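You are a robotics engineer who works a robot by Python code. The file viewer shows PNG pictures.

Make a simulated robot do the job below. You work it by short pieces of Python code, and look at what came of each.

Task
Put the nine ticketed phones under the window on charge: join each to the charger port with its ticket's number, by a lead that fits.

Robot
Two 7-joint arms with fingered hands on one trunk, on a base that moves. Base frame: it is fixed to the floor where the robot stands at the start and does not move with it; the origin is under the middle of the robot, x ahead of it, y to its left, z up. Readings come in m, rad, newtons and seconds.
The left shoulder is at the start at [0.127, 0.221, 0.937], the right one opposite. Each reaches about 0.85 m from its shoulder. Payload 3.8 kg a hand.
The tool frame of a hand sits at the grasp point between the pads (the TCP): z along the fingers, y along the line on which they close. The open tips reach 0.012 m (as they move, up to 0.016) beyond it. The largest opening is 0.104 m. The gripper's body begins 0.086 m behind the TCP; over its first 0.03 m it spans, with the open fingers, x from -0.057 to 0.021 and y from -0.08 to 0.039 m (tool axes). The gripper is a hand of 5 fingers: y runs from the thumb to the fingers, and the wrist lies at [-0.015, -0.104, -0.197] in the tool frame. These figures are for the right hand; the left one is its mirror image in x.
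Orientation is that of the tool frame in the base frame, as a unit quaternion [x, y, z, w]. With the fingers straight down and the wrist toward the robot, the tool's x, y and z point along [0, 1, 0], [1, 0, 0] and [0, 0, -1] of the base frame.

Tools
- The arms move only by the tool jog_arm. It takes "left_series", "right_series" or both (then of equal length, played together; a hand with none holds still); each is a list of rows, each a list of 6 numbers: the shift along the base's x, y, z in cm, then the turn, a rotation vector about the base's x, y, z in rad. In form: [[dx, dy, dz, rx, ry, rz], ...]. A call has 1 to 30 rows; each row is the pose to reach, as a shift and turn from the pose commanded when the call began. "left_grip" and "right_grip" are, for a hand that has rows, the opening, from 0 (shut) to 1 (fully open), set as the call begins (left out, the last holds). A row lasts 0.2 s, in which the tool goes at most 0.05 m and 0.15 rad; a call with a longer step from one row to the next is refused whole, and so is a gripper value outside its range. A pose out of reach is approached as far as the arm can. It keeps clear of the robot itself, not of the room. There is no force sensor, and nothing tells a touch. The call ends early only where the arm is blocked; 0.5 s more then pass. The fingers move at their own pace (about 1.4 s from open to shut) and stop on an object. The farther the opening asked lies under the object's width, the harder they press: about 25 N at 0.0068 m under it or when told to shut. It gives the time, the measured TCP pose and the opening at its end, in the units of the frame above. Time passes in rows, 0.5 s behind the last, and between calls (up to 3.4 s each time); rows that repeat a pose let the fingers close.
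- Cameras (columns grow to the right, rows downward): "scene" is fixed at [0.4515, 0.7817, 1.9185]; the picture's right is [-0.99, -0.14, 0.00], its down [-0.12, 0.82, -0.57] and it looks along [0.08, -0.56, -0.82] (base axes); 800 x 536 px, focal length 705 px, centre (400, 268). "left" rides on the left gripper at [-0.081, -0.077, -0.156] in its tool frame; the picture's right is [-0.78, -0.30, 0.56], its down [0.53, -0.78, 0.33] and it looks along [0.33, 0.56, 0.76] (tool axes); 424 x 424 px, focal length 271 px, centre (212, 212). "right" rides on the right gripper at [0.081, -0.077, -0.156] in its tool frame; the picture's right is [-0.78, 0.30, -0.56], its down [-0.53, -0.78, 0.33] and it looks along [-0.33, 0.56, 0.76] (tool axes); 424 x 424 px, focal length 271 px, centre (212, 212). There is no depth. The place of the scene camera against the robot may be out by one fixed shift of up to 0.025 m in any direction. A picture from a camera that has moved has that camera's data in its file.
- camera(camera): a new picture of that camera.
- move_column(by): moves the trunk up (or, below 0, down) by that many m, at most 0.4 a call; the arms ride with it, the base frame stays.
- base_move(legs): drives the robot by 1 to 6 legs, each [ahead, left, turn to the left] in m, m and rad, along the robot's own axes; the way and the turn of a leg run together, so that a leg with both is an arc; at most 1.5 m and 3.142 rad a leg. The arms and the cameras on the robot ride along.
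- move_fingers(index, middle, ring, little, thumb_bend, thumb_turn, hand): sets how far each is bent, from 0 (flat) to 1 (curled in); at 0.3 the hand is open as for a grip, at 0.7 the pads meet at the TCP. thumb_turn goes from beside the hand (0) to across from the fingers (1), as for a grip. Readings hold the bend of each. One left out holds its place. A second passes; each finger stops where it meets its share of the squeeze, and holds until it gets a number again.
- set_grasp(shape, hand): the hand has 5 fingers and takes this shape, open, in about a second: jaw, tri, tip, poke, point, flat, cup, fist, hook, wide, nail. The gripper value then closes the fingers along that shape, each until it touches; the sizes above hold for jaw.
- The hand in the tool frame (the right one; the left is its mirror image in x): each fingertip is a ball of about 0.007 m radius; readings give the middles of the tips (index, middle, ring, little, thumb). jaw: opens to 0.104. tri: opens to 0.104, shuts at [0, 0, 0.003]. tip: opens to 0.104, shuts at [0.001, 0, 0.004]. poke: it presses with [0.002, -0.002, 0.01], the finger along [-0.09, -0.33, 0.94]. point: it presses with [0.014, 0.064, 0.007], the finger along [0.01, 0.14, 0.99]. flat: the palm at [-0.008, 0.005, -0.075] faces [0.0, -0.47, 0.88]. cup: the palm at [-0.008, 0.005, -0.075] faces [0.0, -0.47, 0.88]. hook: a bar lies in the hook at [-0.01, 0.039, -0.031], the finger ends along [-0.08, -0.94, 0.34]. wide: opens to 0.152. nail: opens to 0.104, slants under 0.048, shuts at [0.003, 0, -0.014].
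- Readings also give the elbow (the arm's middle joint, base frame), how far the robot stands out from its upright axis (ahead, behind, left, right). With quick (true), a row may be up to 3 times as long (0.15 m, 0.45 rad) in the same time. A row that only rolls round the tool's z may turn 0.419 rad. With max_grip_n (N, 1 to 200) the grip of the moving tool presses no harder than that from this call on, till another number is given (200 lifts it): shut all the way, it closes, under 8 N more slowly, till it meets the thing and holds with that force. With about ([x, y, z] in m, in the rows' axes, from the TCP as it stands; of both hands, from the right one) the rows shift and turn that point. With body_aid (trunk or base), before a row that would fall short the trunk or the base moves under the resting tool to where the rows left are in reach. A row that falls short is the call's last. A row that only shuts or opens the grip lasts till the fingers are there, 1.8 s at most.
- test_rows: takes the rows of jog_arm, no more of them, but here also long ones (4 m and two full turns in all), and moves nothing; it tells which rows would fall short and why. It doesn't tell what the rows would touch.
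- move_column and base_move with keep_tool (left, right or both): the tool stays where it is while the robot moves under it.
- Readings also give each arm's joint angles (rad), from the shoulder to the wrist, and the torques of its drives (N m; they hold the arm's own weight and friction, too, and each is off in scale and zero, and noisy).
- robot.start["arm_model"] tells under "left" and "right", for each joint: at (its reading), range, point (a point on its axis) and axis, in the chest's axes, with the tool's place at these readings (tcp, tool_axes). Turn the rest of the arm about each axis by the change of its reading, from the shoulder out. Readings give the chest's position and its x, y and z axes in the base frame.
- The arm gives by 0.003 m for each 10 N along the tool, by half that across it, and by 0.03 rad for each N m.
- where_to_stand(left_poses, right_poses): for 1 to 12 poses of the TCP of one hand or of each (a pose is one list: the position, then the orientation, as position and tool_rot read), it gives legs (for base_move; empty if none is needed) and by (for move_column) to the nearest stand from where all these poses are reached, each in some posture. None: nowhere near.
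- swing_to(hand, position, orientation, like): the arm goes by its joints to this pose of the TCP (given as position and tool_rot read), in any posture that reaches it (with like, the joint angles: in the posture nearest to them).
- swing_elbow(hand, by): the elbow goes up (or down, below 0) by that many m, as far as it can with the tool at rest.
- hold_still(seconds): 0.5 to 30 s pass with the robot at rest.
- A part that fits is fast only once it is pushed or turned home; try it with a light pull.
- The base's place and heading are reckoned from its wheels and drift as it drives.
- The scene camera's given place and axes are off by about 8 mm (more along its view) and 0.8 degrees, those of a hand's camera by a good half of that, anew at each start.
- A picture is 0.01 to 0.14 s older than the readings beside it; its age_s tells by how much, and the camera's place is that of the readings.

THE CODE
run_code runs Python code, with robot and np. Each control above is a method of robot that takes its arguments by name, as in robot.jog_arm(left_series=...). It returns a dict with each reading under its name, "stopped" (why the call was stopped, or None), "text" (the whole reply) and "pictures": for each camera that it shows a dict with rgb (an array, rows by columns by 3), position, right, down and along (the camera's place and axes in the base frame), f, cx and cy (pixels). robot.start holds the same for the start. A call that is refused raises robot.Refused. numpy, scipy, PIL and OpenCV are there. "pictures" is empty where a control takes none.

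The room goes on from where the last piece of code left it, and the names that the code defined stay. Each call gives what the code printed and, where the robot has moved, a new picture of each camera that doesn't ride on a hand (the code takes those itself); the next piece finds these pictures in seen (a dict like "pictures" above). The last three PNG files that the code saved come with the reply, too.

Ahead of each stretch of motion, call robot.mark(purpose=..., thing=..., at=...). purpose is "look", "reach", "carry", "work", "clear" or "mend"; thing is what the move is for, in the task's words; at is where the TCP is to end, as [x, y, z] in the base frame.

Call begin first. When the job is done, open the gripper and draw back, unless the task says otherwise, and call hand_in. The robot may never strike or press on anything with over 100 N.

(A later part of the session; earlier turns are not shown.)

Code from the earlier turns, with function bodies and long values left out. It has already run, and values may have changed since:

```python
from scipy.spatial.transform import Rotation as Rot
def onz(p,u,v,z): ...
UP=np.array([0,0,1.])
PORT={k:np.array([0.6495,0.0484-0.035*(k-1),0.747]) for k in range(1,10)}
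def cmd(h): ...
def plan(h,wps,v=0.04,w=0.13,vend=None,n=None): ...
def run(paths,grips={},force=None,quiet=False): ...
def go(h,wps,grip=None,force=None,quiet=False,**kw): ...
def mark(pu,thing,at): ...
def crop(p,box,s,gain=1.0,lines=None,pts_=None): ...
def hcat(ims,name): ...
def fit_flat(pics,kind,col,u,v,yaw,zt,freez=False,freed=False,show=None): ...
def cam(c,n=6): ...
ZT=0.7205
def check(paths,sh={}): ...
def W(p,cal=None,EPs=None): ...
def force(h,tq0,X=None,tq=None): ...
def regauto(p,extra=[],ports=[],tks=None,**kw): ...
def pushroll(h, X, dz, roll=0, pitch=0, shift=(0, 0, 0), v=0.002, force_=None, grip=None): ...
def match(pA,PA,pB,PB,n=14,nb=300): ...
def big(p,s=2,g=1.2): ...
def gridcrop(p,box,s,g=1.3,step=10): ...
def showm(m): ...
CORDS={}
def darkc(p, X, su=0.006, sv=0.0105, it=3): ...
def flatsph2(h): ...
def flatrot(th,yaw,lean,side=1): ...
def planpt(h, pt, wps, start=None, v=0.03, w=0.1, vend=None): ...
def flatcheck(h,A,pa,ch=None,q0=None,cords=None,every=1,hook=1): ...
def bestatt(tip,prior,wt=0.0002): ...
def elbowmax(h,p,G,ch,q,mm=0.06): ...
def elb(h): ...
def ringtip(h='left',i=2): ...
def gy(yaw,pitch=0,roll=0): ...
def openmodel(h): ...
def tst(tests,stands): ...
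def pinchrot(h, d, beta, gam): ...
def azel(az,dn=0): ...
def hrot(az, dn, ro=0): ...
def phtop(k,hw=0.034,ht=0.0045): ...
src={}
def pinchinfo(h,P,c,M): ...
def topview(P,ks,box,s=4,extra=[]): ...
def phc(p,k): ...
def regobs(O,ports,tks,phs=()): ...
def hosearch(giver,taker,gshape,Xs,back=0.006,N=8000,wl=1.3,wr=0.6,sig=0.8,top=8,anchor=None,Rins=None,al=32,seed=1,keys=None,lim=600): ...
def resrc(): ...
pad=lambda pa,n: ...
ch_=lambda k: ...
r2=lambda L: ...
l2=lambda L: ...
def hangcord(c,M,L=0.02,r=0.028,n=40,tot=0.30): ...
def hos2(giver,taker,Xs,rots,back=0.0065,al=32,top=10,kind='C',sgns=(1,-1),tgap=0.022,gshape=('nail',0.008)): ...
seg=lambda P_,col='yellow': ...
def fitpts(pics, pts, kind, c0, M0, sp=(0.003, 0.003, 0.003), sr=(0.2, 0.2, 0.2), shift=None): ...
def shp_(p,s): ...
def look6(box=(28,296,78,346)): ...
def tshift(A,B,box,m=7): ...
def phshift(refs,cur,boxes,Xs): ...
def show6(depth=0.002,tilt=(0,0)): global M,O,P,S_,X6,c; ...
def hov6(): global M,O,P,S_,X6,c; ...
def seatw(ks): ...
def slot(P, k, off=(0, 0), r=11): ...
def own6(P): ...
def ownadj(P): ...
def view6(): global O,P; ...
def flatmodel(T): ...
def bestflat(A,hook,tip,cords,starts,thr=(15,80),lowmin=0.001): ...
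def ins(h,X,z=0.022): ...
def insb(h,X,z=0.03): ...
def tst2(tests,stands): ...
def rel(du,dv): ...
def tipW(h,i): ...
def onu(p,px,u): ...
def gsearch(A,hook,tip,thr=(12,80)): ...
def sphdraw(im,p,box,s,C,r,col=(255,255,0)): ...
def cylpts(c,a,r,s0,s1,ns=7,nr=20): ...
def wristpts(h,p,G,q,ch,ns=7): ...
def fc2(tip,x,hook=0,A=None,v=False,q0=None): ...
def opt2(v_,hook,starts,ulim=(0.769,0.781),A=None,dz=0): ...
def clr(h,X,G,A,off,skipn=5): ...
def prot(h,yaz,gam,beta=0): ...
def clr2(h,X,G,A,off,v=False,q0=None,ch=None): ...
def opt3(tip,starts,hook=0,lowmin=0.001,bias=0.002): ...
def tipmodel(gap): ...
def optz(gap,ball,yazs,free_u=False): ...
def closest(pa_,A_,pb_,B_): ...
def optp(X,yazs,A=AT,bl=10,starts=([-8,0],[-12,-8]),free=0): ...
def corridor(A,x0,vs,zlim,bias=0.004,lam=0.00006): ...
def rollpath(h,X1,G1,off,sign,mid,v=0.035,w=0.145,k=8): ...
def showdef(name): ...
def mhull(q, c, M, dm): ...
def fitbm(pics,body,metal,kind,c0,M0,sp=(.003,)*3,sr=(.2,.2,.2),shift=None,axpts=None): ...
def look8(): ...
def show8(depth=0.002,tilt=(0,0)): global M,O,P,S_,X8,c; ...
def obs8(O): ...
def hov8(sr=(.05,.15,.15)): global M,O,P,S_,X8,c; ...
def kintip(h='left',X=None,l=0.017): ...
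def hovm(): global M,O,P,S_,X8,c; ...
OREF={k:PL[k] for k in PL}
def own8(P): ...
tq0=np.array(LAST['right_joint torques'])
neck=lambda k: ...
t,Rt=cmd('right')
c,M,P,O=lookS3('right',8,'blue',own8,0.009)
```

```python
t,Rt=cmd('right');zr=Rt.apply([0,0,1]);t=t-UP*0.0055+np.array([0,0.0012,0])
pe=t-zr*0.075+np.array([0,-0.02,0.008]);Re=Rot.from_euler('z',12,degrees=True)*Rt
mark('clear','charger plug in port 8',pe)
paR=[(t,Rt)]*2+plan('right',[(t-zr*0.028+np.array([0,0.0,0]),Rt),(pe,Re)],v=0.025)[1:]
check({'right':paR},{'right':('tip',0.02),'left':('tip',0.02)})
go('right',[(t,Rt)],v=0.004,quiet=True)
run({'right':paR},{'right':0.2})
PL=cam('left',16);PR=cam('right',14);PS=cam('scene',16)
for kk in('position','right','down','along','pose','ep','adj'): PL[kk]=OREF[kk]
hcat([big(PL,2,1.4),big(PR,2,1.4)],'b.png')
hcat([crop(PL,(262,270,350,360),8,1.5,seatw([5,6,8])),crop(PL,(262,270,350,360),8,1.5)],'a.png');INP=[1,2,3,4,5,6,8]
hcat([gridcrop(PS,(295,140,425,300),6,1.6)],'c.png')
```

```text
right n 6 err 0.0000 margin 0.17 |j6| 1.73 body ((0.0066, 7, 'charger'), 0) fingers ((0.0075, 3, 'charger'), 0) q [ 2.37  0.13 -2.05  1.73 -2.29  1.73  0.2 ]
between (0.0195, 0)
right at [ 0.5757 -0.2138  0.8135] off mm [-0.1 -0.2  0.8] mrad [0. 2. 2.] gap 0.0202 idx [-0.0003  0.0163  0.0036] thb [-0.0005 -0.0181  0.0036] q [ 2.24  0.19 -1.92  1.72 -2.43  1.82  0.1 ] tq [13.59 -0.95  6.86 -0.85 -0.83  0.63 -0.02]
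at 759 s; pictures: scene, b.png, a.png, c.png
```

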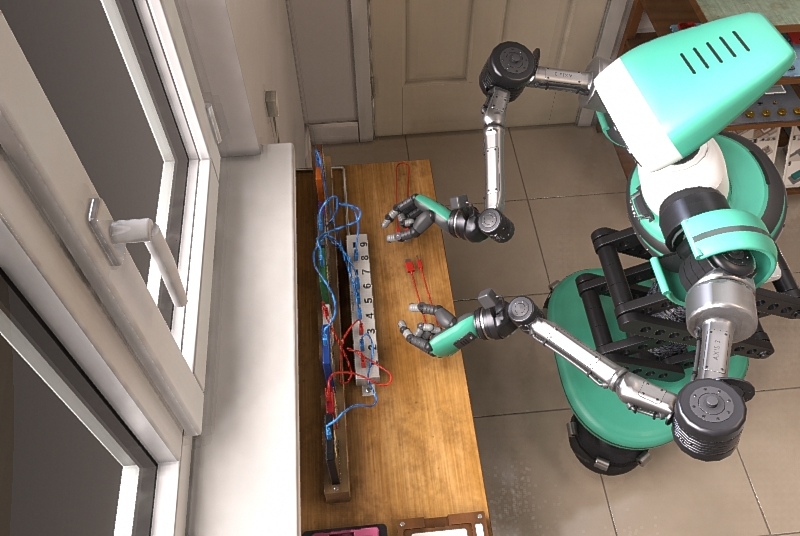

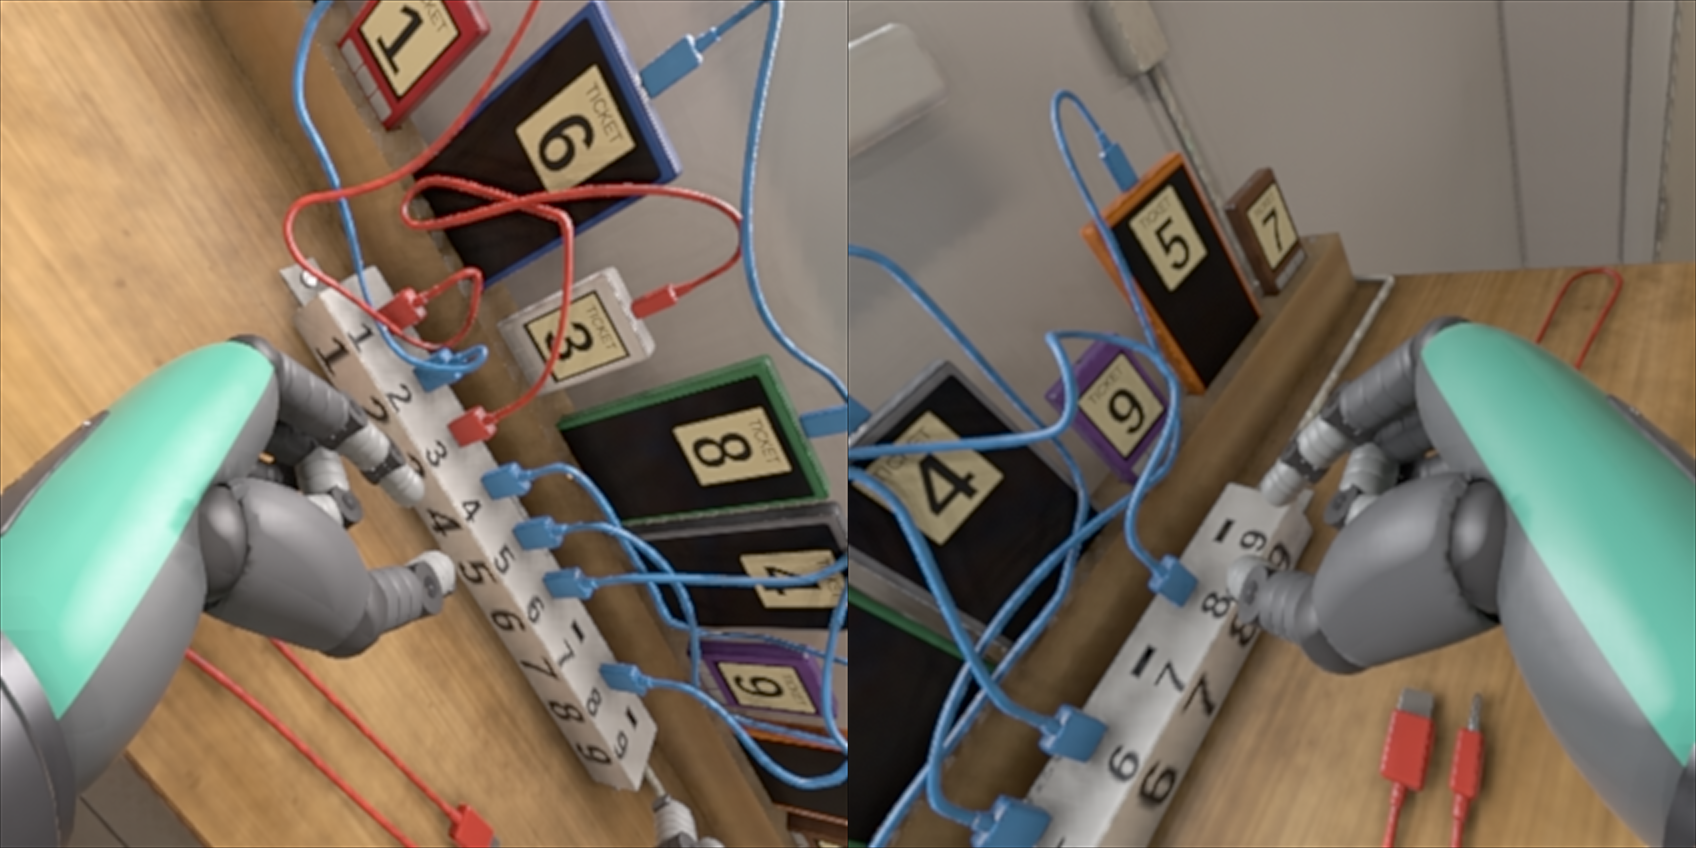

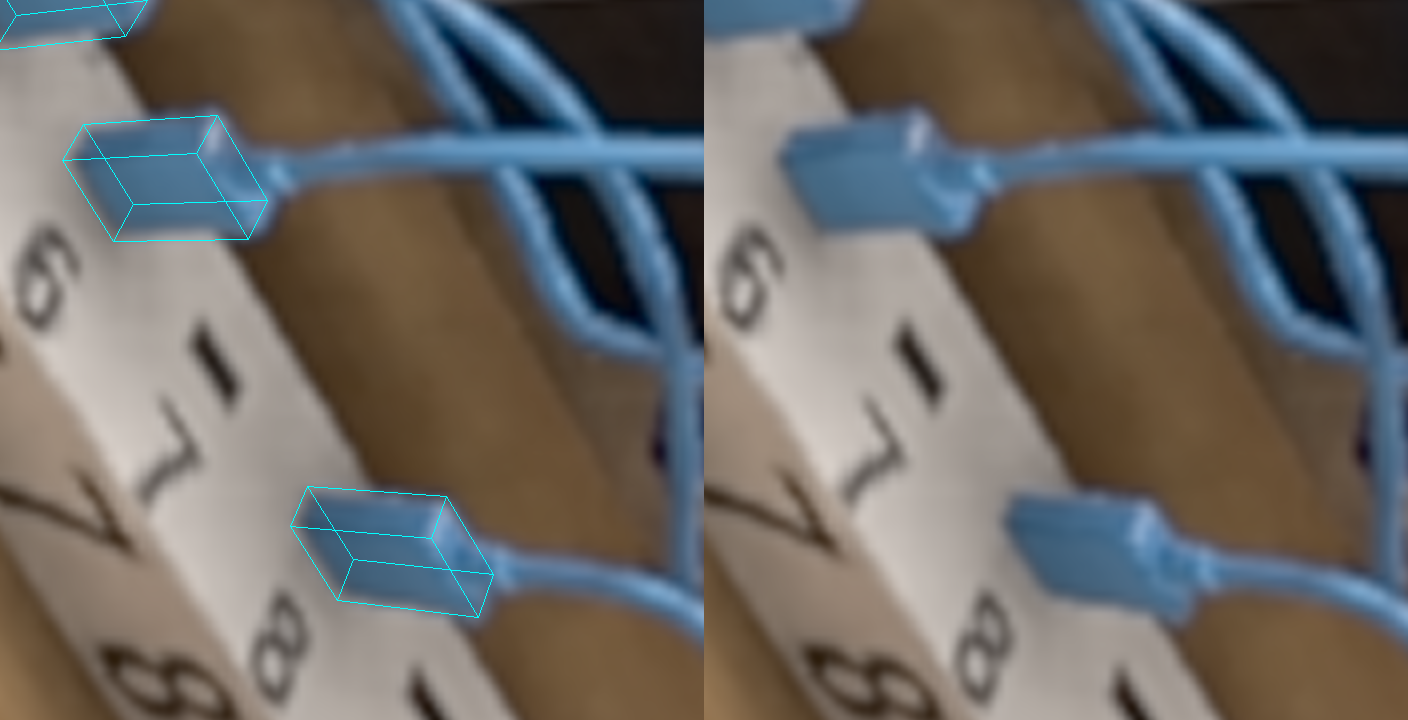

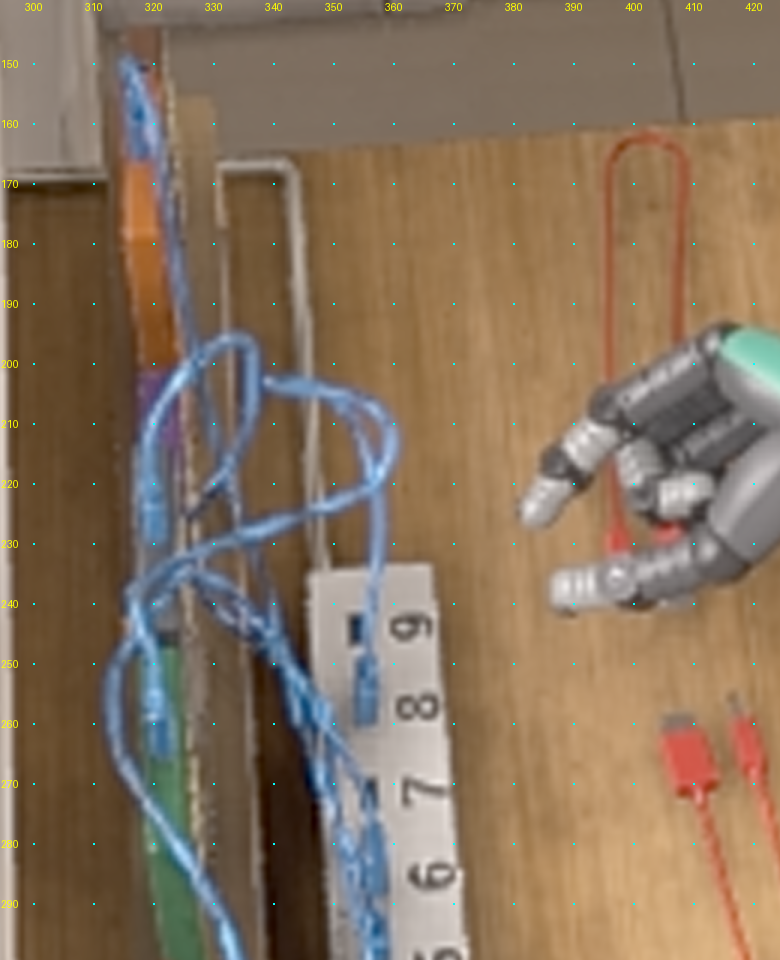

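```python
regauto(PR,extra=[(PORT[7],darkc(PR,PORT[7])),(PORT[9],darkc(PR,PORT[9]))],tks=[9,5,7])
hcat([gridcrop(PR,(0,120,200,320),5,1.6,10),gridcrop(PL,(300,280,424,410),7,1.6,10)],'a.png')
print(np.round(CORDS[4],3).tolist()); print(np.round(CORDS[5],3).tolist())
```

```text
tickets [9, 5, 7]
reg right [ 0.7 -0.3  0.4  0.   1.1  0.2] res px [-0.  -0.1  0.2 -0.1 -0.2  0.1 -0.1 -0.1  0.3  0.3]
[[0.647, -0.057, 0.775], [0.646, -0.06, 0.802], [0.65, -0.077, 0.809], [0.655, -0.102, 0.806], [0.661, -0.132, 0.801], [0.668, -0.17, 0.793], [0.694, -0.208, 0.8], [0.697, -0.218, 0.829], [0.684, -0.215, 0.863], [0.674, -0.214, 0.89], [0.671, -0.214, 0.913], [0.675, -0.202, 0.938], [0.691, -0.187, 0.946], [0.701, -0.175, 0.932], [0.705, -0.174, 0.905]]
[[0.647, -0.092, 0.775], [0.649, -0.097, 0.805], [0.656, -0.117, 0.814], [0.659, -0.142, 0.817], [0.669, -0.182, 0.803], [0.679, -0.236, 0.78], [0.687, -0.277, 0.787], [0.692, -0.293, 0.817], [0.694, -0.299, 0.848], [0.696, -0.306, 0.877], [0.696, -0.309, 0.904], [0.699, -0.318, 0.931], [0.704, -0.333, 0.931], [0.706, -0.338, 0.905]]
at 759 s; pictures: a.png
```

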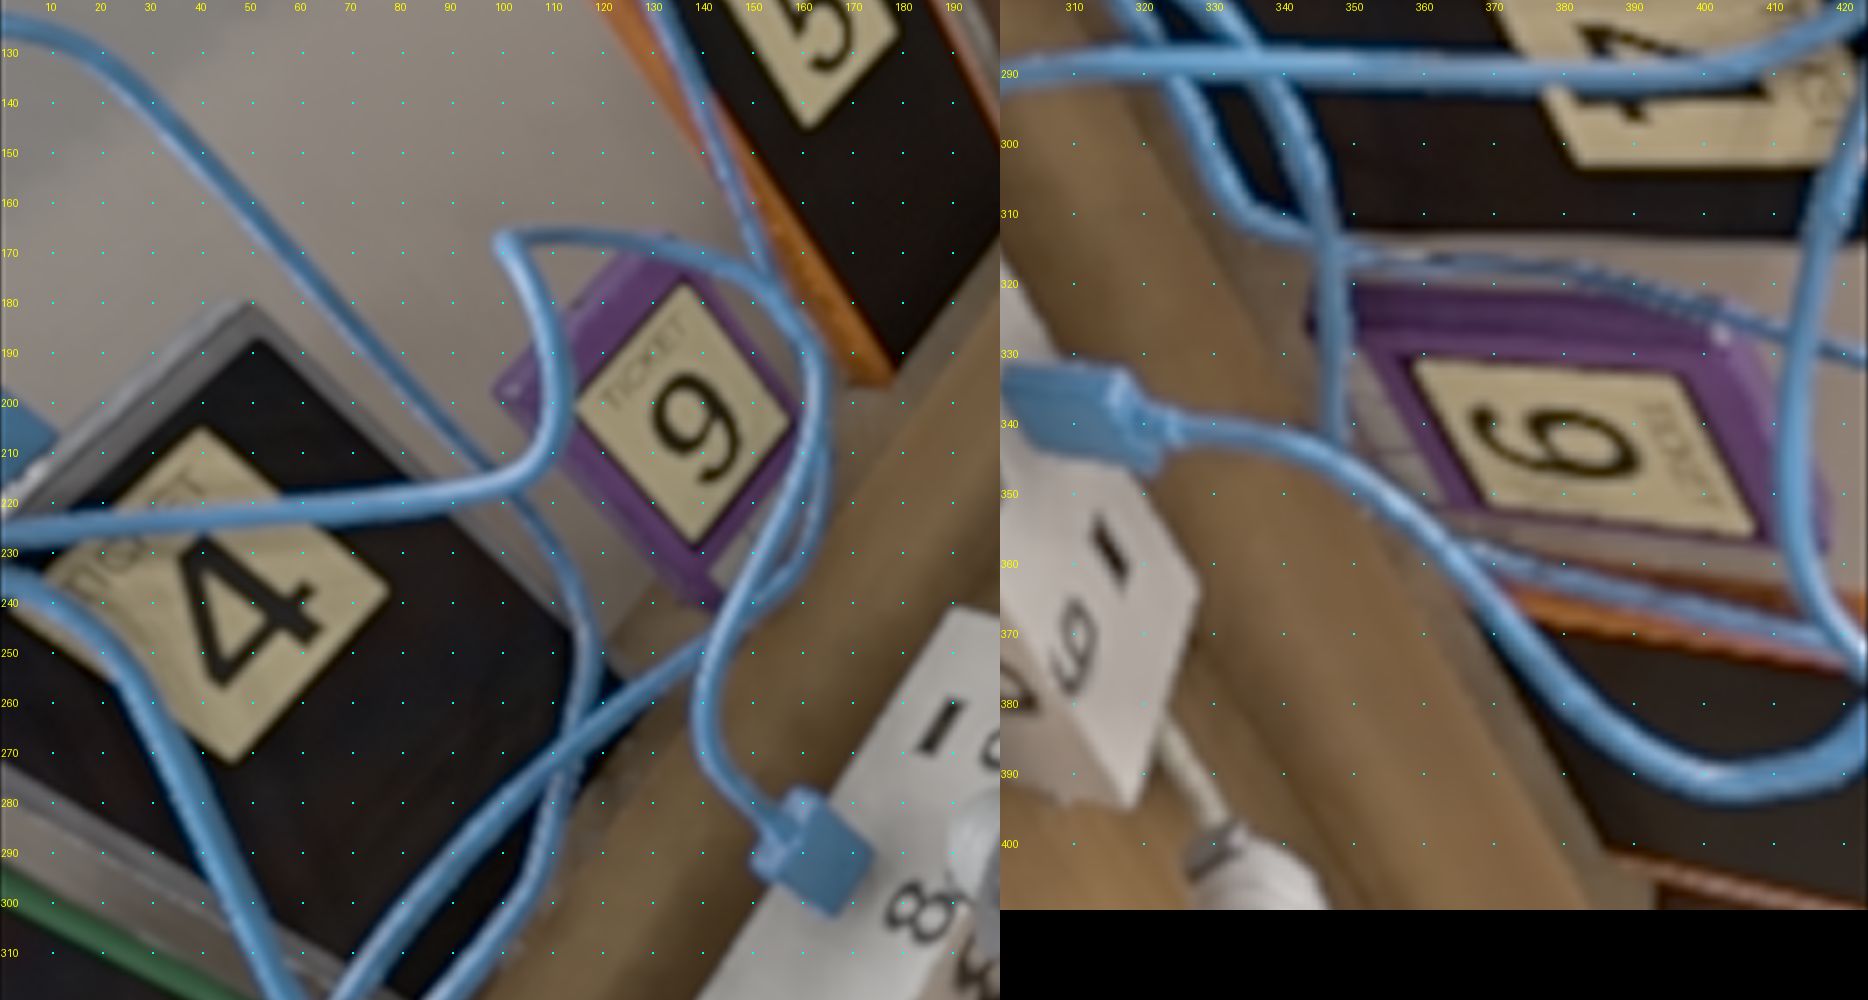

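```python
R8a=[(156,286),(146,277),(140,265),(142,250),(149,235),(157,218),(162,202),(161,188),(153,177),(140,171),(122,167.5),(103,166.5)]
R8b=[(100.5,168),(105,175),(110,188),(111,202),(107,212),(97,217.5),(70,221),(35,223.5),(2,226)]
S8a=[(355.5,251),(356.5,240),(357,228),(356.5,217),(354,209),(349,205.5),(343,203.7),(339,203)]
S8b=[(339,203),(345,203.8),(352,205.5),(357.5,207.5),(359.5,212),(358,218),(354,222),(345,225.3),(333,229.3),(324,233),(318,237.5),(317,242),(319.5,249),(321,257)]
L8a=[(323,340),(335,341.5),(347,345.5),(357,353),(367,363),(378,377),(390,387.5),(403,391),(415,389.5),(423,385)]
L8b=[(423,373),(416,365),(413,350),(413.5,333),(417,315),(423,300)]
showm([r[:3] for r in match(PR,R8a,PL,L8a,n=9)]);print();showm([r[:3] for r in match(PL,L8a,PS,S8a,n=8)]);print();showm([r[:3] for r in match(PR,R8b,PS,S8b,n=9)]);print();showm([r[:3] for r in match(PL,L8b,PS,S8b,n=5)])
hcat([gridcrop(PS,(305,185,375,270),11,1.6,5)],'a.png')
```

```text
[([0.642, -0.193, 0.779], 0, np.float64(-2.8))]
[([0.643, -0.195, 0.801], 50, np.float64(0.2))]
[([0.631, -0.204, 0.824], 128, np.float64(0.0))]
[([0.622, -0.216, 0.835], 192, np.float64(0.0))]
[([0.632, -0.237, 0.832], 212, np.float64(0.1))]
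[([0.644, -0.256, 0.836], 248, np.float64(0.1))]
[([0.654, -0.258, 0.85], 295, np.float64(0.2))]
[([0.649, -0.244, 0.862], 299, np.float64(13.7))]
[([0.637, -0.226, 0.874], 299, np.float64(24.4))]

[([0.644, -0.195, 0.779], 3, np.float64(0.0))]
[([0.642, -0.193, 0.799], 31, np.float64(0.3))]
[([0.64, -0.201, 0.812], 66, np.float64(0.3))]
[([0.638, -0.214, 0.819], 104, np.float64(0.2))]
[([0.637, -0.231, 0.822], 143, np.float64(0.3))]
[([0.637, -0.245, 0.829], 181, np.float64(0.3))]
[([0.64, -0.249, 0.842], 210, np.float64(0.1)), ([0.653, -0.269, 0.834], 255, np.float64(-0.1))]
[([0.64, -0.237, 0.858], 215, np.float64(0.0)), ([0.65, -0.251, 0.854], 248, np.float64(-0.1))]

[([0.647, -0.227, 0.883], 35, np.float64(-0.1))]
[([0.631, -0.217, 0.877], 69, np.float64(-0.2))]
[([0.633, -0.21, 0.867], 89, np.float64(-0.5))]
[([0.644, -0.201, 0.861], 116, np.float64(-0.1))]
[([0.662, -0.195, 0.861], 146, np.float64(-0.1))]
[([0.677, -0.188, 0.863], 171, np.float64(-0.0))]
[([0.686, -0.18, 0.869], 187, np.float64(-0.0))]
[([0.694, -0.173, 0.875], 201, np.float64(-0.1))]
[([0.699, -0.165, 0.881], 211, np.float64(-0.0))]

[([0.633, -0.21, 0.867], 89, np.float64(-0.5))]
[([0.641, -0.201, 0.862], 110, np.float64(-0.4))]
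[([0.656, -0.194, 0.864], 136, np.float64(-0.4))]
[([0.672, -0.186, 0.868], 162, np.float64(-0.3))]
[([0.684, -0.175, 0.877], 183, np.float64(-0.4))]
at 759 s; pictures: a.png
```

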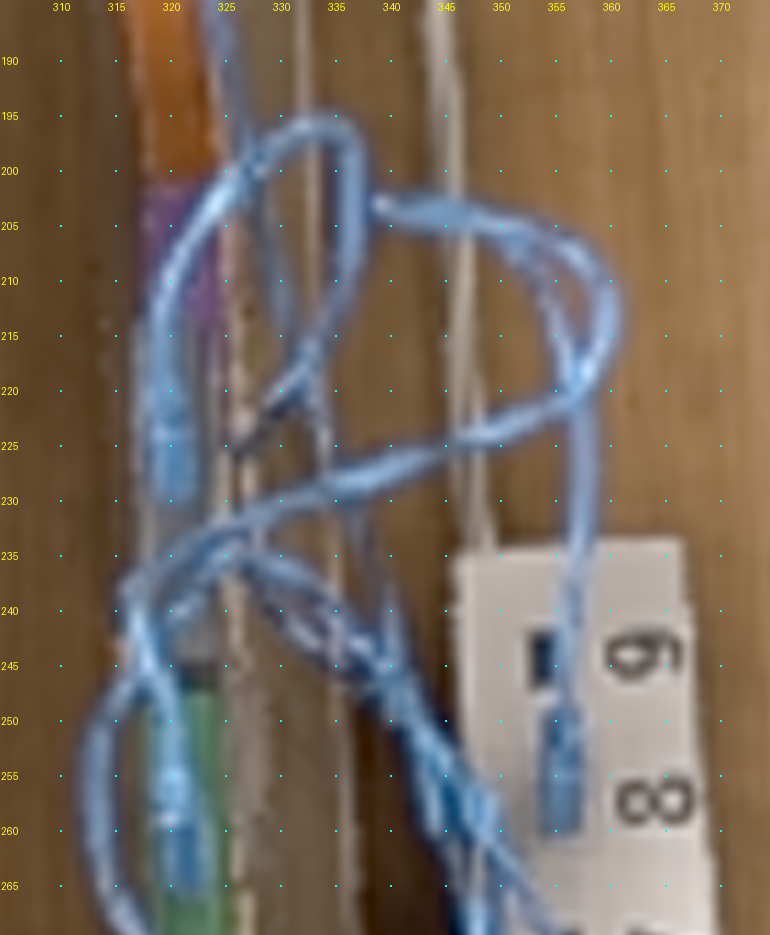

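```python
CORDS[8]=np.array([[0.647,-0.197,0.775],[0.644,-0.196,0.80],[0.640,-0.203,0.813],[0.637,-0.216,0.820],[0.637,-0.233,0.823],[0.640,-0.249,0.829],[0.652,-0.263,0.840],[0.668,-0.258,0.856],[0.667,-0.243,0.872],[0.647,-0.227,0.883],[0.631,-0.217,0.877],[0.633,-0.21,0.867],[0.644,-0.201,0.861],[0.662,-0.195,0.861],[0.677,-0.188,0.863],[0.694,-0.173,0.875],[0.70,-0.16,0.885],[0.708,-0.135,0.91],[0.707,-0.11,0.932],[0.706,-0.095,0.925],[0.7057,-0.092,0.905]])
print(np.linalg.norm(np.diff(CORDS[8],axis=0),axis=1).sum())
resrc()
for k in range(455,484):
    print('-----',k); print(src[k][:1150])
```

```text
')

----- 467
pinchinfo('left',PL,c1,M1b);pinchinfo('left',PL,cL2,frame(M[:,0],-M[:,2]))
for nm,p_ in zip('it',(il,tl)): print(nm,np.round(1e3*M1b.T@(p_-c1),1))
print(LAST['left_finger_gap'],{k:LAST[k] for k in LAST if k.startswith('left_') and 'bend' in k or k=='left_opening'})
hcat([gridcrop(PR,(165,215,235,285),12,1.6),gridcrop(PL,(180,230,250,300),12,1.6)],'a.png')

----- 468
r=robot.camera(camera='left');print({k:r[k] for k in r if k not in('text','pictures') and ('left' in k) and 'joint' not in k});print(r['text'][:900])
print({k:r[k] for k in r if ('right' in k) and ('gap' in k or 'bend' in k or 'tips' in k)})
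----- 469
print(LAST['text'][:2500]);print(inspect.getsource(tipsW));print(inspect.getsource(shp))
----- 470
FL,rl=force('left',np.array([14.56,-0.69,6.67,0.45,-0.54,-0.97,0]));FR,rr=force('right',np.array([15.54,-0.48,6.81,3.41,0.54,-0.67,0]))
print(FL,rl,'on plug axes',np.round(M1b.T@FL,1));print(FR,rr,np.round(M1b.T@FR,1));print(M1b)
----- 471
t,Rt=cmd('left')
run({'left':[(t-M[:,0]*0.0015,Rt),(t-M[:,0]*0.003,Rt)]})
FL,rl=force('left',np.array([14.56,-0.69,6.67,0.45,-0.54,-0.97,0]));FR,rr=force('right',np.array([15.54,-0.48,6.81,3.41,0.54,-0.67,0]))
print(np.round(M1b.T@FL,1),np.round(M1b.T@FR,1));brief('right')
PL=cam('left',10);PR=cam('right',10);il,tl=tipsW('left',PL)
hcat([crop(PR,(165,215,235,285),12,1.6,circ(il,.007,PR)+circ(tl,.007,PR)),gridcrop(PL,(180,230,250,300),12,1.6)],'a.png')

----- 472
t,Rt=cmd('left');d_=M1b[:,2]*0.003-M[:,0]*0.001
run({'left':[(t+d_/2,Rt),(t+d_,Rt)]})
FL,rl=force('left',np.array([14.56,-0.69,6.67,0.45,-0.54,-0.97,0]));FR,rr=force('right',np.array([15.54,-0.48,6.81,3.41,0.54,-0.67,0]))
print(np.round(M1b.T@FL,1),np.round(M1b.T@FR,1));brief('right')
PL=cam('left',10);PR=cam('right',10);il,tl=tipsW('left',PL)
hcat([crop(PR,(165,215,235,285),12,1.6,circ(il,.007,PR)+circ(tl,.007,PR)),gridcrop(PL,(180,230,250,300),12,1.6)],'a.png')

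----- 473
PS=cam('scene',10);o,d=ray(W(PS),426,257)
for v_ in(-0.08,-0.11,-0.14,-0.17): print(np.round(o+d*(v_-o[1])/d[1],3))
hcat([big(PL,2,1.4),big(PR,2,1.4)],'a.png');hcat([gridcrop(PS,(405,235,445,280),14)],'b.png')

----- 474
HELD['left']=held0('left',31,(0.0048,-0.0018,0.0078))
p0,R0=cmd('left');XA=np.array([0.512,-0.115,0.845])
for psi in(40,50,60,75):
  for dX in[(0.03,0,0),(0.05,-0.04,0),(0.06,-0.08,0)]:
    dR=Rot.from_euler('z',psi,degrees=True);pl=p0+dX;Xa=pl+dR.apply(XA-p0)
    ql,el,ml,_=pose_ok('left',pl,dR*R0,('tip',0.008));pr,G=takepose('right',Xa,psi-19.5);o=[]
    for b in(0,0.06):
        q,e,mg,sp=pose_ok('right',pr-G.apply([0,0,b]),G,('tip',0.03),q0=[2.3,0.3,-1.8,1.3,-1.5,1.6,0.2]);o.append('e%.3f m%.2f j6 %.2f'%(e,mg,q[5]))
    print(psi,dX,np.round(Xa,3),'L e%.3f m%.2f'%(el,ml),np.round(ql,1),*o)

----- 475
psi=45;dR=Rot.from_euler('z',psi,degrees=True);pl=p0+np.array([0.03,-0.005,0]);Xa=pl+dR.apply(XA-p0)
pr,G=takepose('right',Xa,psi-19.5);zr=G.apply([0,0,1]);t,Rt=cmd('right');z0=Rt.apply([0,0,1])
paR=[(t,Rt)]*2+plan('right',[(t-z0*0.04,Rt),((0.53,-0.24,1.08),slerp(Rt,G,0.35)),((0.495,-0.22,0.95),slerp(Rt,G,0.85)),(pr-zr*0.075,G)],vend=0.02)
paL=[(p0,R0)]*5+plan('left',[(pl,dR*R0)],w=0.07)
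check({'left':paL,'right':paR},{'right':('nail',0.03)})
n=max(len(paL),len(paR));print(robot.test_rows(left_series=rows_of('left',pad(paL,n+2)),right_series=rows_of('right',pad(paR,n)+[(pr-zr*0.04,G),(pr,G)]))['text'][:200])
line=(np.array([Xa+UP*z for z in np.arange(0,0.35,0.01)]),np.full(35,0.003));print([round(pairclear(world_sph('right',*pp,'nail',0.03),line),3) for pp in paR],pairclear(world_sph('right',*paR[-1],'tip',0.104),line))

----- 476
mark('reach','charger plug of the lead for phone 6',pr)
run({'left':paL,'right':paR},{'right':0.25})
upd(robot.set_grasp(shape='tip',hand='right'))
PL=cam('left',10);PR=cam('right',10);PS=cam('scene',10)
hcat([big(PL,2,1.4),big(PR,2,1.4)],'a.png')

----- 477
PL=cam('left',14);PR=cam('right',10);PS=cam('scene',12)
c0,M0=outhand(tp(PL),*HELD['left']);il,tl=tipsW('left',PL)
hcat([enh2(PL,c0,26,12,wire(c0,M0,DIM['C'])+circ(il,.007,PL)+circ(tl,.007,PL),sharp=0.5),enh2(PL,c0,26,12,sharp=0.5),around(PS,c0,21,15,1.2,wire(c0,M0,DIM['C'])+circ(il,.007,PS)+circ(tl,.007,PS))],'a.png')
hcat([gridcrop(PR,(140,265,195,320),12),gridcrop(PS,(395,228,428,261),20)],'b.png');print(LAST['left_bend'],LAST['left_fingertips'])

----- 478
quiet(regauto,PR,ports=[8,9],tks=[8,9,5,3,7])
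X0,r_=tri([(W(PR),166.3,283.3),(W(PS),409.6,246.5)]);print(X0,r_)
res=[]
for yw in(15,30,45):
    c,M,E,x=fit6([PR,PS],'A','blue',X0,frame(-UP,-azel(yw)),sp=(.003,)*3,sr=(.3,.2,.2),rngs=(4,3,2,1.5));print(c,M[:,0],'yaw %.1f'%np.degrees(np.arctan2(-M[1,2],-M[0,2])));res.append((c,M,E))
c,M,E=res[1]
hcat([around(PR,c,25,12,1.4,wire(c,M,DIM['A']),None,E[0]),around(PS,c,15,20,1.3,wire(c,M,DIM['A']),None,E[1])],'a.png')

----- 479
pt,Gt=take_pose('right',PR,c,M,32,0.0055,sgn=1);zr=Gt.apply([0,0,1])
paR=plan('right',[(pt-zr*0.035,Gt),(pt,Gt)],v=0.018,vend=0.007);check({'right':paR},{'right':('tip',0.03)})
tx=robot.test_rows(right_series=rows_of('right',paR))['text'];print(tx[:100])
if tx.startswith('every'):
    run({'right':[cmd('right')]+paR},{'right':0.29})
    P=cam('right',12);S_=cam('scene',12);quiet(regauto,P,ports=[8,9],tks=[8,9,5,3,7])
    c,M,E,x=fit6([P,S_],'A','blue',c,M,sp=(.002,)*3,sr=(.1,.1,.1),rngs=(4,3,2,1.5));pinchinfo('right',P,c,M);i_,t_=tipsW('right',P)
    hcat([around(P,c,30,10,1.4,wire(c,M,DIM['A']),None,E[0]),around(S_,c,20,15,1.3,wire(c,M,DIM['A'])+circ(i_,.007,S_)+circ(t_,.007,S_),None,E[1])],'a.png')

----- 480
t,Rt=cmd('right')
run({'right':[(t+M[:,2]*0.0013,Rt)]*3},{'right':0},force=12)
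P=cam('right',12);S_=cam('scene',12);quiet(regauto,P,ports=[8,9],tks=[8,9,5,3,7])
c,M,E,x=fit6([P,S_],'A','blue',c,M,sp=(.002,)*3,sr=(.1,.1,.1),rngs=(4,3,2,1.5));pinchinfo('right',P,c,M);i_,t_=tipsW('right',P)
hcat([around(P,c,30,10,1.4,wire(c,M,DIM['A']),None,E[0]),around(S_,c,20,15,1.3,wire(c,M,DIM['A'])+circ(i_,.007,S_)+circ(t_,.007,S_),None,E[1])],'a.png');brief('left')

----- 481
HELD['right']=held0('right',31,(0.005,-0.0006,0.0072))
X=PORT[6];ph,Gh=insert_pose('right',X,'A',0.005);t,Rt=cmd('right');p0,R0=cmd('left')
paR=plan('right',[(ph+np.array([-0.04,-0.004,0.018]),slerp(Rt,Gh,0.9)),(ph+np.array([-0.012,0,0.004]),Gh),(ph,Gh)],v=0.02,vend=0.008)
check({'right':paR});cordclear('right',paR)
oth=endsph('right',paR)
ob=observer2('left',X+UP*0.004,oth,unit([-0.52,0.77,0.37]),shape=('tip',0.008),N=30000,dist=(0.27,0.37),spread=0.06,cc=0.025,q0=np.array([1.2,1.1,-0.8,2.0,-2.6,0.4,-1.2]),wrot=0.15,near=(np.array([0.55,0.0,0.84]),mkR([0.45,-0.83,-0.3],[0.89,0.38,0.25])),top=6,lim=600,j6=0.25)

----- 482
cands=[(np.array([0.565,0.05,0.80]),mkR([0.6,-0.78,-0.16],[0.76,0.63,-0.2])),(np.array([0.555,0.06,0.80]),mkR([0.55,-0.82,-0.12],[0.78,0.57,-0.28])),(np.array([0.56,0.055,0.795]),mkR([0.52,-0.84,-0.15],[0.82,0.54,-0.15])),ob[3]]
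for po,Ro in cands:
    seeat('left',po,Ro,X+UP*0.003,oth);seeat('left',po,Ro,X+UP*0.003,plugsph())
    paL=plan('left',[((0.56,-0.02,1.03),slerp(R0,Ro,0.5)),((0.55,0.04,0.88),slerp(R0,Ro,0.9)),(po,Ro)],vend=0.02)
    pR=[(t,Rt)]*3+paR
    check({'left':paL,'right':pR});cordclear('left',paL)
    n=max(len(paL),len(pR));print(robot.test_rows(left_series=rows_of('left',pad(paL,n)),right_series=rows_of('right',pad(pR,n)))['text'][:60],max(np.linalg.norm(a[0]-b[0]) for a,b in zip(pad(paL,n),pad(pR,n))),np.linalg.norm(p0-t))

----- 483
HELD['left']=held0('left',31,(0.0042,-0.002,0.009))
X=PH[6];ph,Gh=insert_pose('left',X,'C',0.008);print(ph)
paL=plan('left',[((0.59,-0.02,1.06),slerp(R0,Gh,0.6)),(ph+np.array([-0.035,-0.003,0.035]),Gh),(ph,Gh)],vend=0.01)
check({'left':paL});cordclear('left',paL);cordclear('left',[(ph-UP*0.017,Gh)],('tip',0.02));print(robot.test_rows(left_series=rows_of('left',paL+[(ph-UP*0.02,Gh)]))['text'][:200])
oth=endsph('left',paL)
ob=observer2('right',X+UP*0.004,oth,unit([-0.56,-0.77,0.3]),shape=('tip',0.011),N=30000,dist=(0.25,0.36),spread=0.07,cc=0.03,wrot=0.15,near=(np.array([0.55,-0.1,0.88]),Rt),top=6,lim=600,j6=0.3)
at 759 s; pictures: none, as the robot has not moved
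```

```python
for k in range(611,621):
    print('-----',k); print(src[k][:850])
```

```text
----- 611
dR=Rot.from_euler('z',-26,degrees=True);GR=dR*G0;pinN=np.array([0.51,-0.175,1.135]);cN=pinN+dR.apply(X0-pin);print(cN)
paR=planpt('right',TC,[(pinN,GR)],v=0.011,w=0.06,vend=0.004)
GL=takepose('left',cN,-8)[1];zl=GL.apply([0,0,1]);pL=cN+UP*0.005-zl*0.06
pl0,Gl0=cmd('left')
paL=plan('left',[(np.array([0.485,-0.06,0.855]),slerp(Gl0,GL,0.6)),(pL,GL)],v=0.025,vend=0.01)
check({'left':paL,'right':paR},{'right':('tip',0.002),'left':('tip',0.025)});cordclear('left',paL,('tip',0.025))
n=max(len(paL),len(paR));tx=robot.test_rows(left_series=rows_of('left',pad(paL,n)),right_series=rows_of('right',pad(paR,n)))['text'];print(tx[:100])
if tx.startswith('every'):
    mark('reach','phone plug of the lead for phone 8',pL);run({'left':paL,'right':paR},{'left':0.25})
    PL=cam('left',10);PS=cam('scene',10);hcat([big(PL,2,1.4),crop(PS,(380,80,520,300),4,1.3
----- 612
PL=cam('left',12);PS=cam('scene',12)
quiet(regauto,PL,ports=[8,9],tks=[8,9,4,3,6,1])
hcat([gridcrop(PL,(215,265,265,315),16,1.3,5),gridcrop(PS,(408,210,436,238),28,1.3,5)],'b.png')
u,v=fat(PL,'blue',cN,30);u2,v2=fat(PS,'blue',cN,15);print(u,v,u2,v2)
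X0,r_=tri([(W(PL),u,v),(W(PS),u2,v2)]);print(X0,r_);res=[]
for yw in(-25,-8,10):
    c,M,E,x=fit6([PL,PS],'C','blue',X0,frame(-UP,-azel(yw)),sp=(.003,)*3,sr=(.3,.15,.15),rngs=(4,3,2,1.5));print(np.round(c,4),np.round(M[:,0],3),'yaw %.1f'%np.degrees(np.arctan2(-M[1,2],-M[0,2])));res.append((c,M,E))
c,M,E=res[1]
hcat([around(PL,c,22,14,1.4,wire(c,M,DIM['C']),None,E[0]),around(PS,c,12,25,1.3,wire(c,M,DIM['C']),None,E[1])],'a.png')
----- 613
M=frame([-0.02,0.005,-1],-azel(-11));c=res[1][0]
pt,Gt=take_pose('left',PL,c,M,32,0.0055,sgn=1);zl=Gt.apply([0,0,1]);pt=pt+np.array([0.001,-0.0015,0.0008])
paL=plan('left',[(pt-zl*0.03,Gt),(pt,Gt)],v=0.016,vend=0.006);check({'left':paL},{'left':('tip',0.025),'right':('tip',0.002)})
tx=robot.test_rows(left_series=rows_of('left',paL))['text'];print(tx[:100])
if tx.startswith('every'):
    run({'left':paL})
    P=cam('left',12);S_=cam('scene',12);quiet(regauto,P,ports=[8,9],tks=[8,9,4,3,6,1])
    c,M,E,x=fit6([P,S_],'C','blue',c,M,sp=(.002,)*3,sr=(.1,.1,.1),rngs=(4,3,2,1.5));pinchinfo('left',P,c,M);i_,t_=tipsW('left',P)
    hcat([around(P,c,30,10,1.4,wire(c,M,DIM['C']),None,E[0]),around(S_,c,20,15,1.3,wire(c,M,DIM['C'])+circ(i_,.007,S_)+circ(t_,.007,S_),None,E[1])],'a.png');print(inspect.getsource(pinchinfo))
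----- 614
t,Rt=cmd('left')
run({'left':[(t+Rt.apply([0,0.003,0]),Rt)]*3},{'left':0},force=7)
P=cam('left',12);S_=cam('scene',12);quiet(regauto,P,ports=[8,9],tks=[8,9,4,3,6,1])
c,M,E,x=fit6([P,S_],'C','blue',c-Rt.apply([0,0.002,0]),M,sp=(.002,)*3,sr=(.1,.1,.1),rngs=(4,3,2,1.5));pinchinfo('left',P,c,M);i_,t_=tipsW('left',P)
hcat([around(P,c,30,10,1.4,wire(c,M,DIM['C']),None,E[0]),around(P,c,30,10,1.4),around(S_,c,20,15,1.3,wire(c,M,DIM['C'])+circ(i_,.007,S_)+circ(t_,.007,S_),None,E[1])],'a.png');brief('right')
----- 615
HELD['left']=held0('left',31,(0.0045,-0.0008,0.008))
pL0,GL0=cmd('left');pR0,GR0=cmd('right')
for X,yw in[((0.53,-0.03,1.17),-25),((0.53,-0.03,1.17),-45),((0.55,-0.06,1.17),-30)]:
    pL1,GL1=takepose('left',X,yw)
    paL=plan('left',[(np.array([0.52,-0.06,0.96]),slerp(GL0,GL1,0.6)),(pL1,GL1)],v=0.03,vend=0.008)
    GR1=Rot.from_euler('z',20,degrees=True)*GR0
    paR=planpt('right',TC,[((0.545,-0.19,1.10),slerp(GR0,GR1,0.5)),((X[0]+0.035,X[1]-0.10,1.025),GR1)],v=0.0125,w=0.05)
    check({'left':paL,'right':paR},{'left':('tip',0.01),'right':('tip',0.002)})
    n=max(len(paL),len(paR));print(robot.test_rows(left_series=rows_of('left',pad(paL,n)),right_series=rows_of('right',pad(paR,n)))['text'][:60],[round(np.linalg.norm(a[0]-b[0]),2) for a,b in zip(pad(paL,n),pad(paR,n))])
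----- 616
X=(0.525,-0.03,1.18);pL1,GL1=takepose('left',X,-30)
paL=plan('left',[(np.array([0.505,-0.07,0.96]),slerp(GL0,GL1,0.6)),(pL1,GL1)],v=0.028,vend=0.008)
paR=planpt('right',TC,[((0.555,-0.18,1.10),slerp(GR0,GR1,0.5)),((0.57,-0.115,1.015),GR1)],v=0.0125,w=0.05)
check({'left':paL,'right':paR},{'left':('tip',0.01),'right':('tip',0.002)})
mark('carry','wide plug of the lead for phone 8 to the right hand',paR[-1][0]);run({'left':paL,'right':paR})
PL=cam('left',6);PR=cam('right',6);PS=cam('scene',6)
hcat([big(PL,2,1.4).resize((600,600)),big(PR,2,1.4).resize((600,600)),crop(PS,(340,100,490,300),3,1.3)],'a.png')
----- 617
cA=np.array([0.53,-0.085,0.875]);GT=takepose('right',cA,45)[1];XT=cA-GT.apply([0,0,0.095])
for mid in([(0.25,[0.47,-0.40,1.17]),(0.6,[0.37,-0.36,1.10])],):
    pa=rollpath('right',XT,GT,TC,-1,mid,v=0.035,w=0.14,k=10);check({'right':pa},{'right':('tip',0.03),'left':('tip',0.01)});cordclear('right',pa,('tip',0.03))
    hang=(np.array([[0.53,-0.085,z] for z in np.linspace(0.85,1.2,15)]),np.full(15,0.02));print([round(pairclear(world_sph('right',p,G,'tip',0.03),hang),3) for p,G in pa])
    print(np.degrees((GT*cmd('right')[1].inv()).magnitude()))
----- 618
t,Rt=cmd('right');zr=Rt.apply([0,0,1])
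p1=[(t,Rt)]*2+plan('right',[(t-zr*0.035,Rt),(pa[5][0]-zr*0.02,pa[5][1]),pa[9],pa[13],pa[17]],v=0.035,w=0.145)
tx=robot.test_rows(right_series=rows_of('right',p1))['text'];print(tx[:60]);check({'right':p1},{'right':('tip',0.03),'left':('tip',0.01)})
if tx.startswith('every'):
    mark('reach','wide plug of the lead for phone 8',pa[-1][0]);run({'right':p1},{'right':0.29})
    p2=plan('right',[pa[21],pa[25],pa[29],pa[-1]],v=0.035,w=0.145,vend=0.012);tx=robot.test_rows(right_series=rows_of('right',p2))['text'];print(tx[:60])
    if tx.startswith('every'):
        run({'right':p2});PL=cam('left',6);PR=cam('right',10);PS=cam('scene',10)
        hcat([big(PL,2,1.4).resize((600,600)),big(PR,2,1.4),crop(PS,(360,130,490,300),3,1.3)],'a.png')
----- 619
PR=cam('right',12);PS=cam('scene',12)
quiet(regauto,PR,ports=[],tks=[8,9,4,5,7,6])
hcat([gridcrop(PR,(125,275,175,325),16,1.3,5),gridcrop(PS,(405,262,433,290),28,1.3,5)],'b.png')
X0,r_=tri([(W(PR),150,298.5),(W(PS),418.5,276.3)]);print(X0,r_);res=[];ims=[]
for yw in(20,50,80,120):
    c,M,E,x=fit6([PR,PS],'A','blue',X0,frame([0.25,0.1,-1],-azel(yw)),sp=(.003,)*3,sr=(.3,.25,.25),rngs=(4,3,2,1.5));print(np.round(c,4),np.round(M[:,0],3),'yaw %.1f'%np.degrees(np.arctan2(-M[1,2],-M[0,2])));res.append((c,M,E))
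    ims+=[around(PR,c,16,7,1.4,wire(c,M,DIM['A']),None,E[0]),around(PS,c,10,11,1.3,wire(c,M,DIM['A']),None,E[1])]
hcat(ims,'a.png')
----- 620
c,M,E=res[2]
pt,Gt=take_pose('right',PR,c,M,32,0.0055,sgn=1);zr=Gt.apply([0,0,1])
paR=plan('right',[(pt-zr*0.04,Gt),(pt,Gt)],v=0.018,vend=0.007);check({'right':paR},{'right':('tip',0.03),'left':('tip',0.01)})
tx=robot.test_rows(right_series=rows_of('right',paR))['text'];print(tx[:100])
if tx.startswith('every'):
    run({'right':paR})
    P=cam('right',12);S_=cam('scene',12);quiet(regauto,P,ports=[],tks=[8,9,4,5,7,6])
    c,M,E,x=fit6([P,S_],'A','blue',c,M,sp=(.002,)*3,sr=(.1,.1,.1),rngs=(4,3,2,1.5));pinchinfo('right',P,c,M);i_,t_=tipsW('right',P)
    hcat([around(P,c,30,10,1.4,wire(c,M,DIM['A']),None,E[0]),around(S_,c,20,15,1.3,wire(c,M,DIM['A'])+circ(i_,.007,S_)+circ(t_,.007,S_),None,E[1])],'a.png')
at 759 s; pictures: none, as the robot has not moved
```

```python
for k,s in enumerate(src):
    if "'B'" in s and k<620:
        m=[l[:110] for l in s.splitlines() if 'mark(' in l]
        print(k,len(s),m)
```

```text
Traceback (most recent call last):
  File "code672", line 2, in <module>
    if "'B'" in s and k<620:
       ^^^^^^^^^^
TypeError: argument of type 'int' is not iterable
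at 759 s; pictures: none, as the robot has not moved
```

```python
for k in sorted(src):
    s=src[k]
    if "'B'" in s and k<620:
        m=[l[l.index('mark('):][:75] for l in s.splitlines() if 'mark(' in l]
        print(k,len(s),m)
```

```text
18 4638 []
19 601 []
20 3338 []
21 466 []
22 352 []
26 617 []
28 3368 []
37 429 []
38 1432 []
39 670 ["mark('mend','first red lead, charger plug',t-[0,0,0.014])"]
73 924 ["mark('clear','first red lead, charger plug',pn+Rc.apply([0,0,-0.05]))", "mark('reach','first red lead, round plug',t-[0,0,0.035])"]
74 305 []
76 589 ["mark('carry','first red lead, round plug to phone 1',PH[1]+[0,0,0.03])"]
77 502 []
79 1275 []
81 1079 []
83 819 ["mark('work','first red lead, round plug into phone 1',pn-[0,0,0.015])"]
87 886 []
246 374 []
247 385 []
248 353 []
250 546 ["mark('carry','red lead to phone 3',pI);run({'right':pa})"]
251 1447 []
252 334 []
255 1305 ["mark('work','red lead into phone 3',cmd('right')[0]-UP*0.02)"]
256 181 []
257 1018 []
258 160 []
259 209 []
at 759 s; pictures: none, as the robot has not moved
```

```python
cAM,yAM,i1=fit_flat([PR,PS],'A','red',0.539,-0.183,-100,ZT)
cBM,yBM,i2=fit_flat([PR,PS],'B','red',0.515,-0.188,-100,ZT)
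hcat(i1+i2,'a.png')
hcat([gridcrop(PR,(250,330,340,424),8,1.4,10),gridcrop(PS,(385,150,455,365),4,1.4,10)],'b.png')
print(onz(W(PR),283,345,ZT+0.004),onz(W(PR),314,348,ZT+0.004))
```

```text
A red c [ 0.5394 -0.187   0.7243] yaw -99.5 zt 0.7205 dims [0.0225 0.015  0.0075] n [41, 13] med 0.12
B red c [ 0.5157 -0.1878  0.7245] yaw -187.1 zt 0.7205 dims [0.0205 0.008  0.008 ] n [41, 15] med 0.12
[ 0.5403 -0.2032  0.7245] [ 0.5182 -0.2103  0.7245]
at 759 s; pictures: a.png, b.png
```

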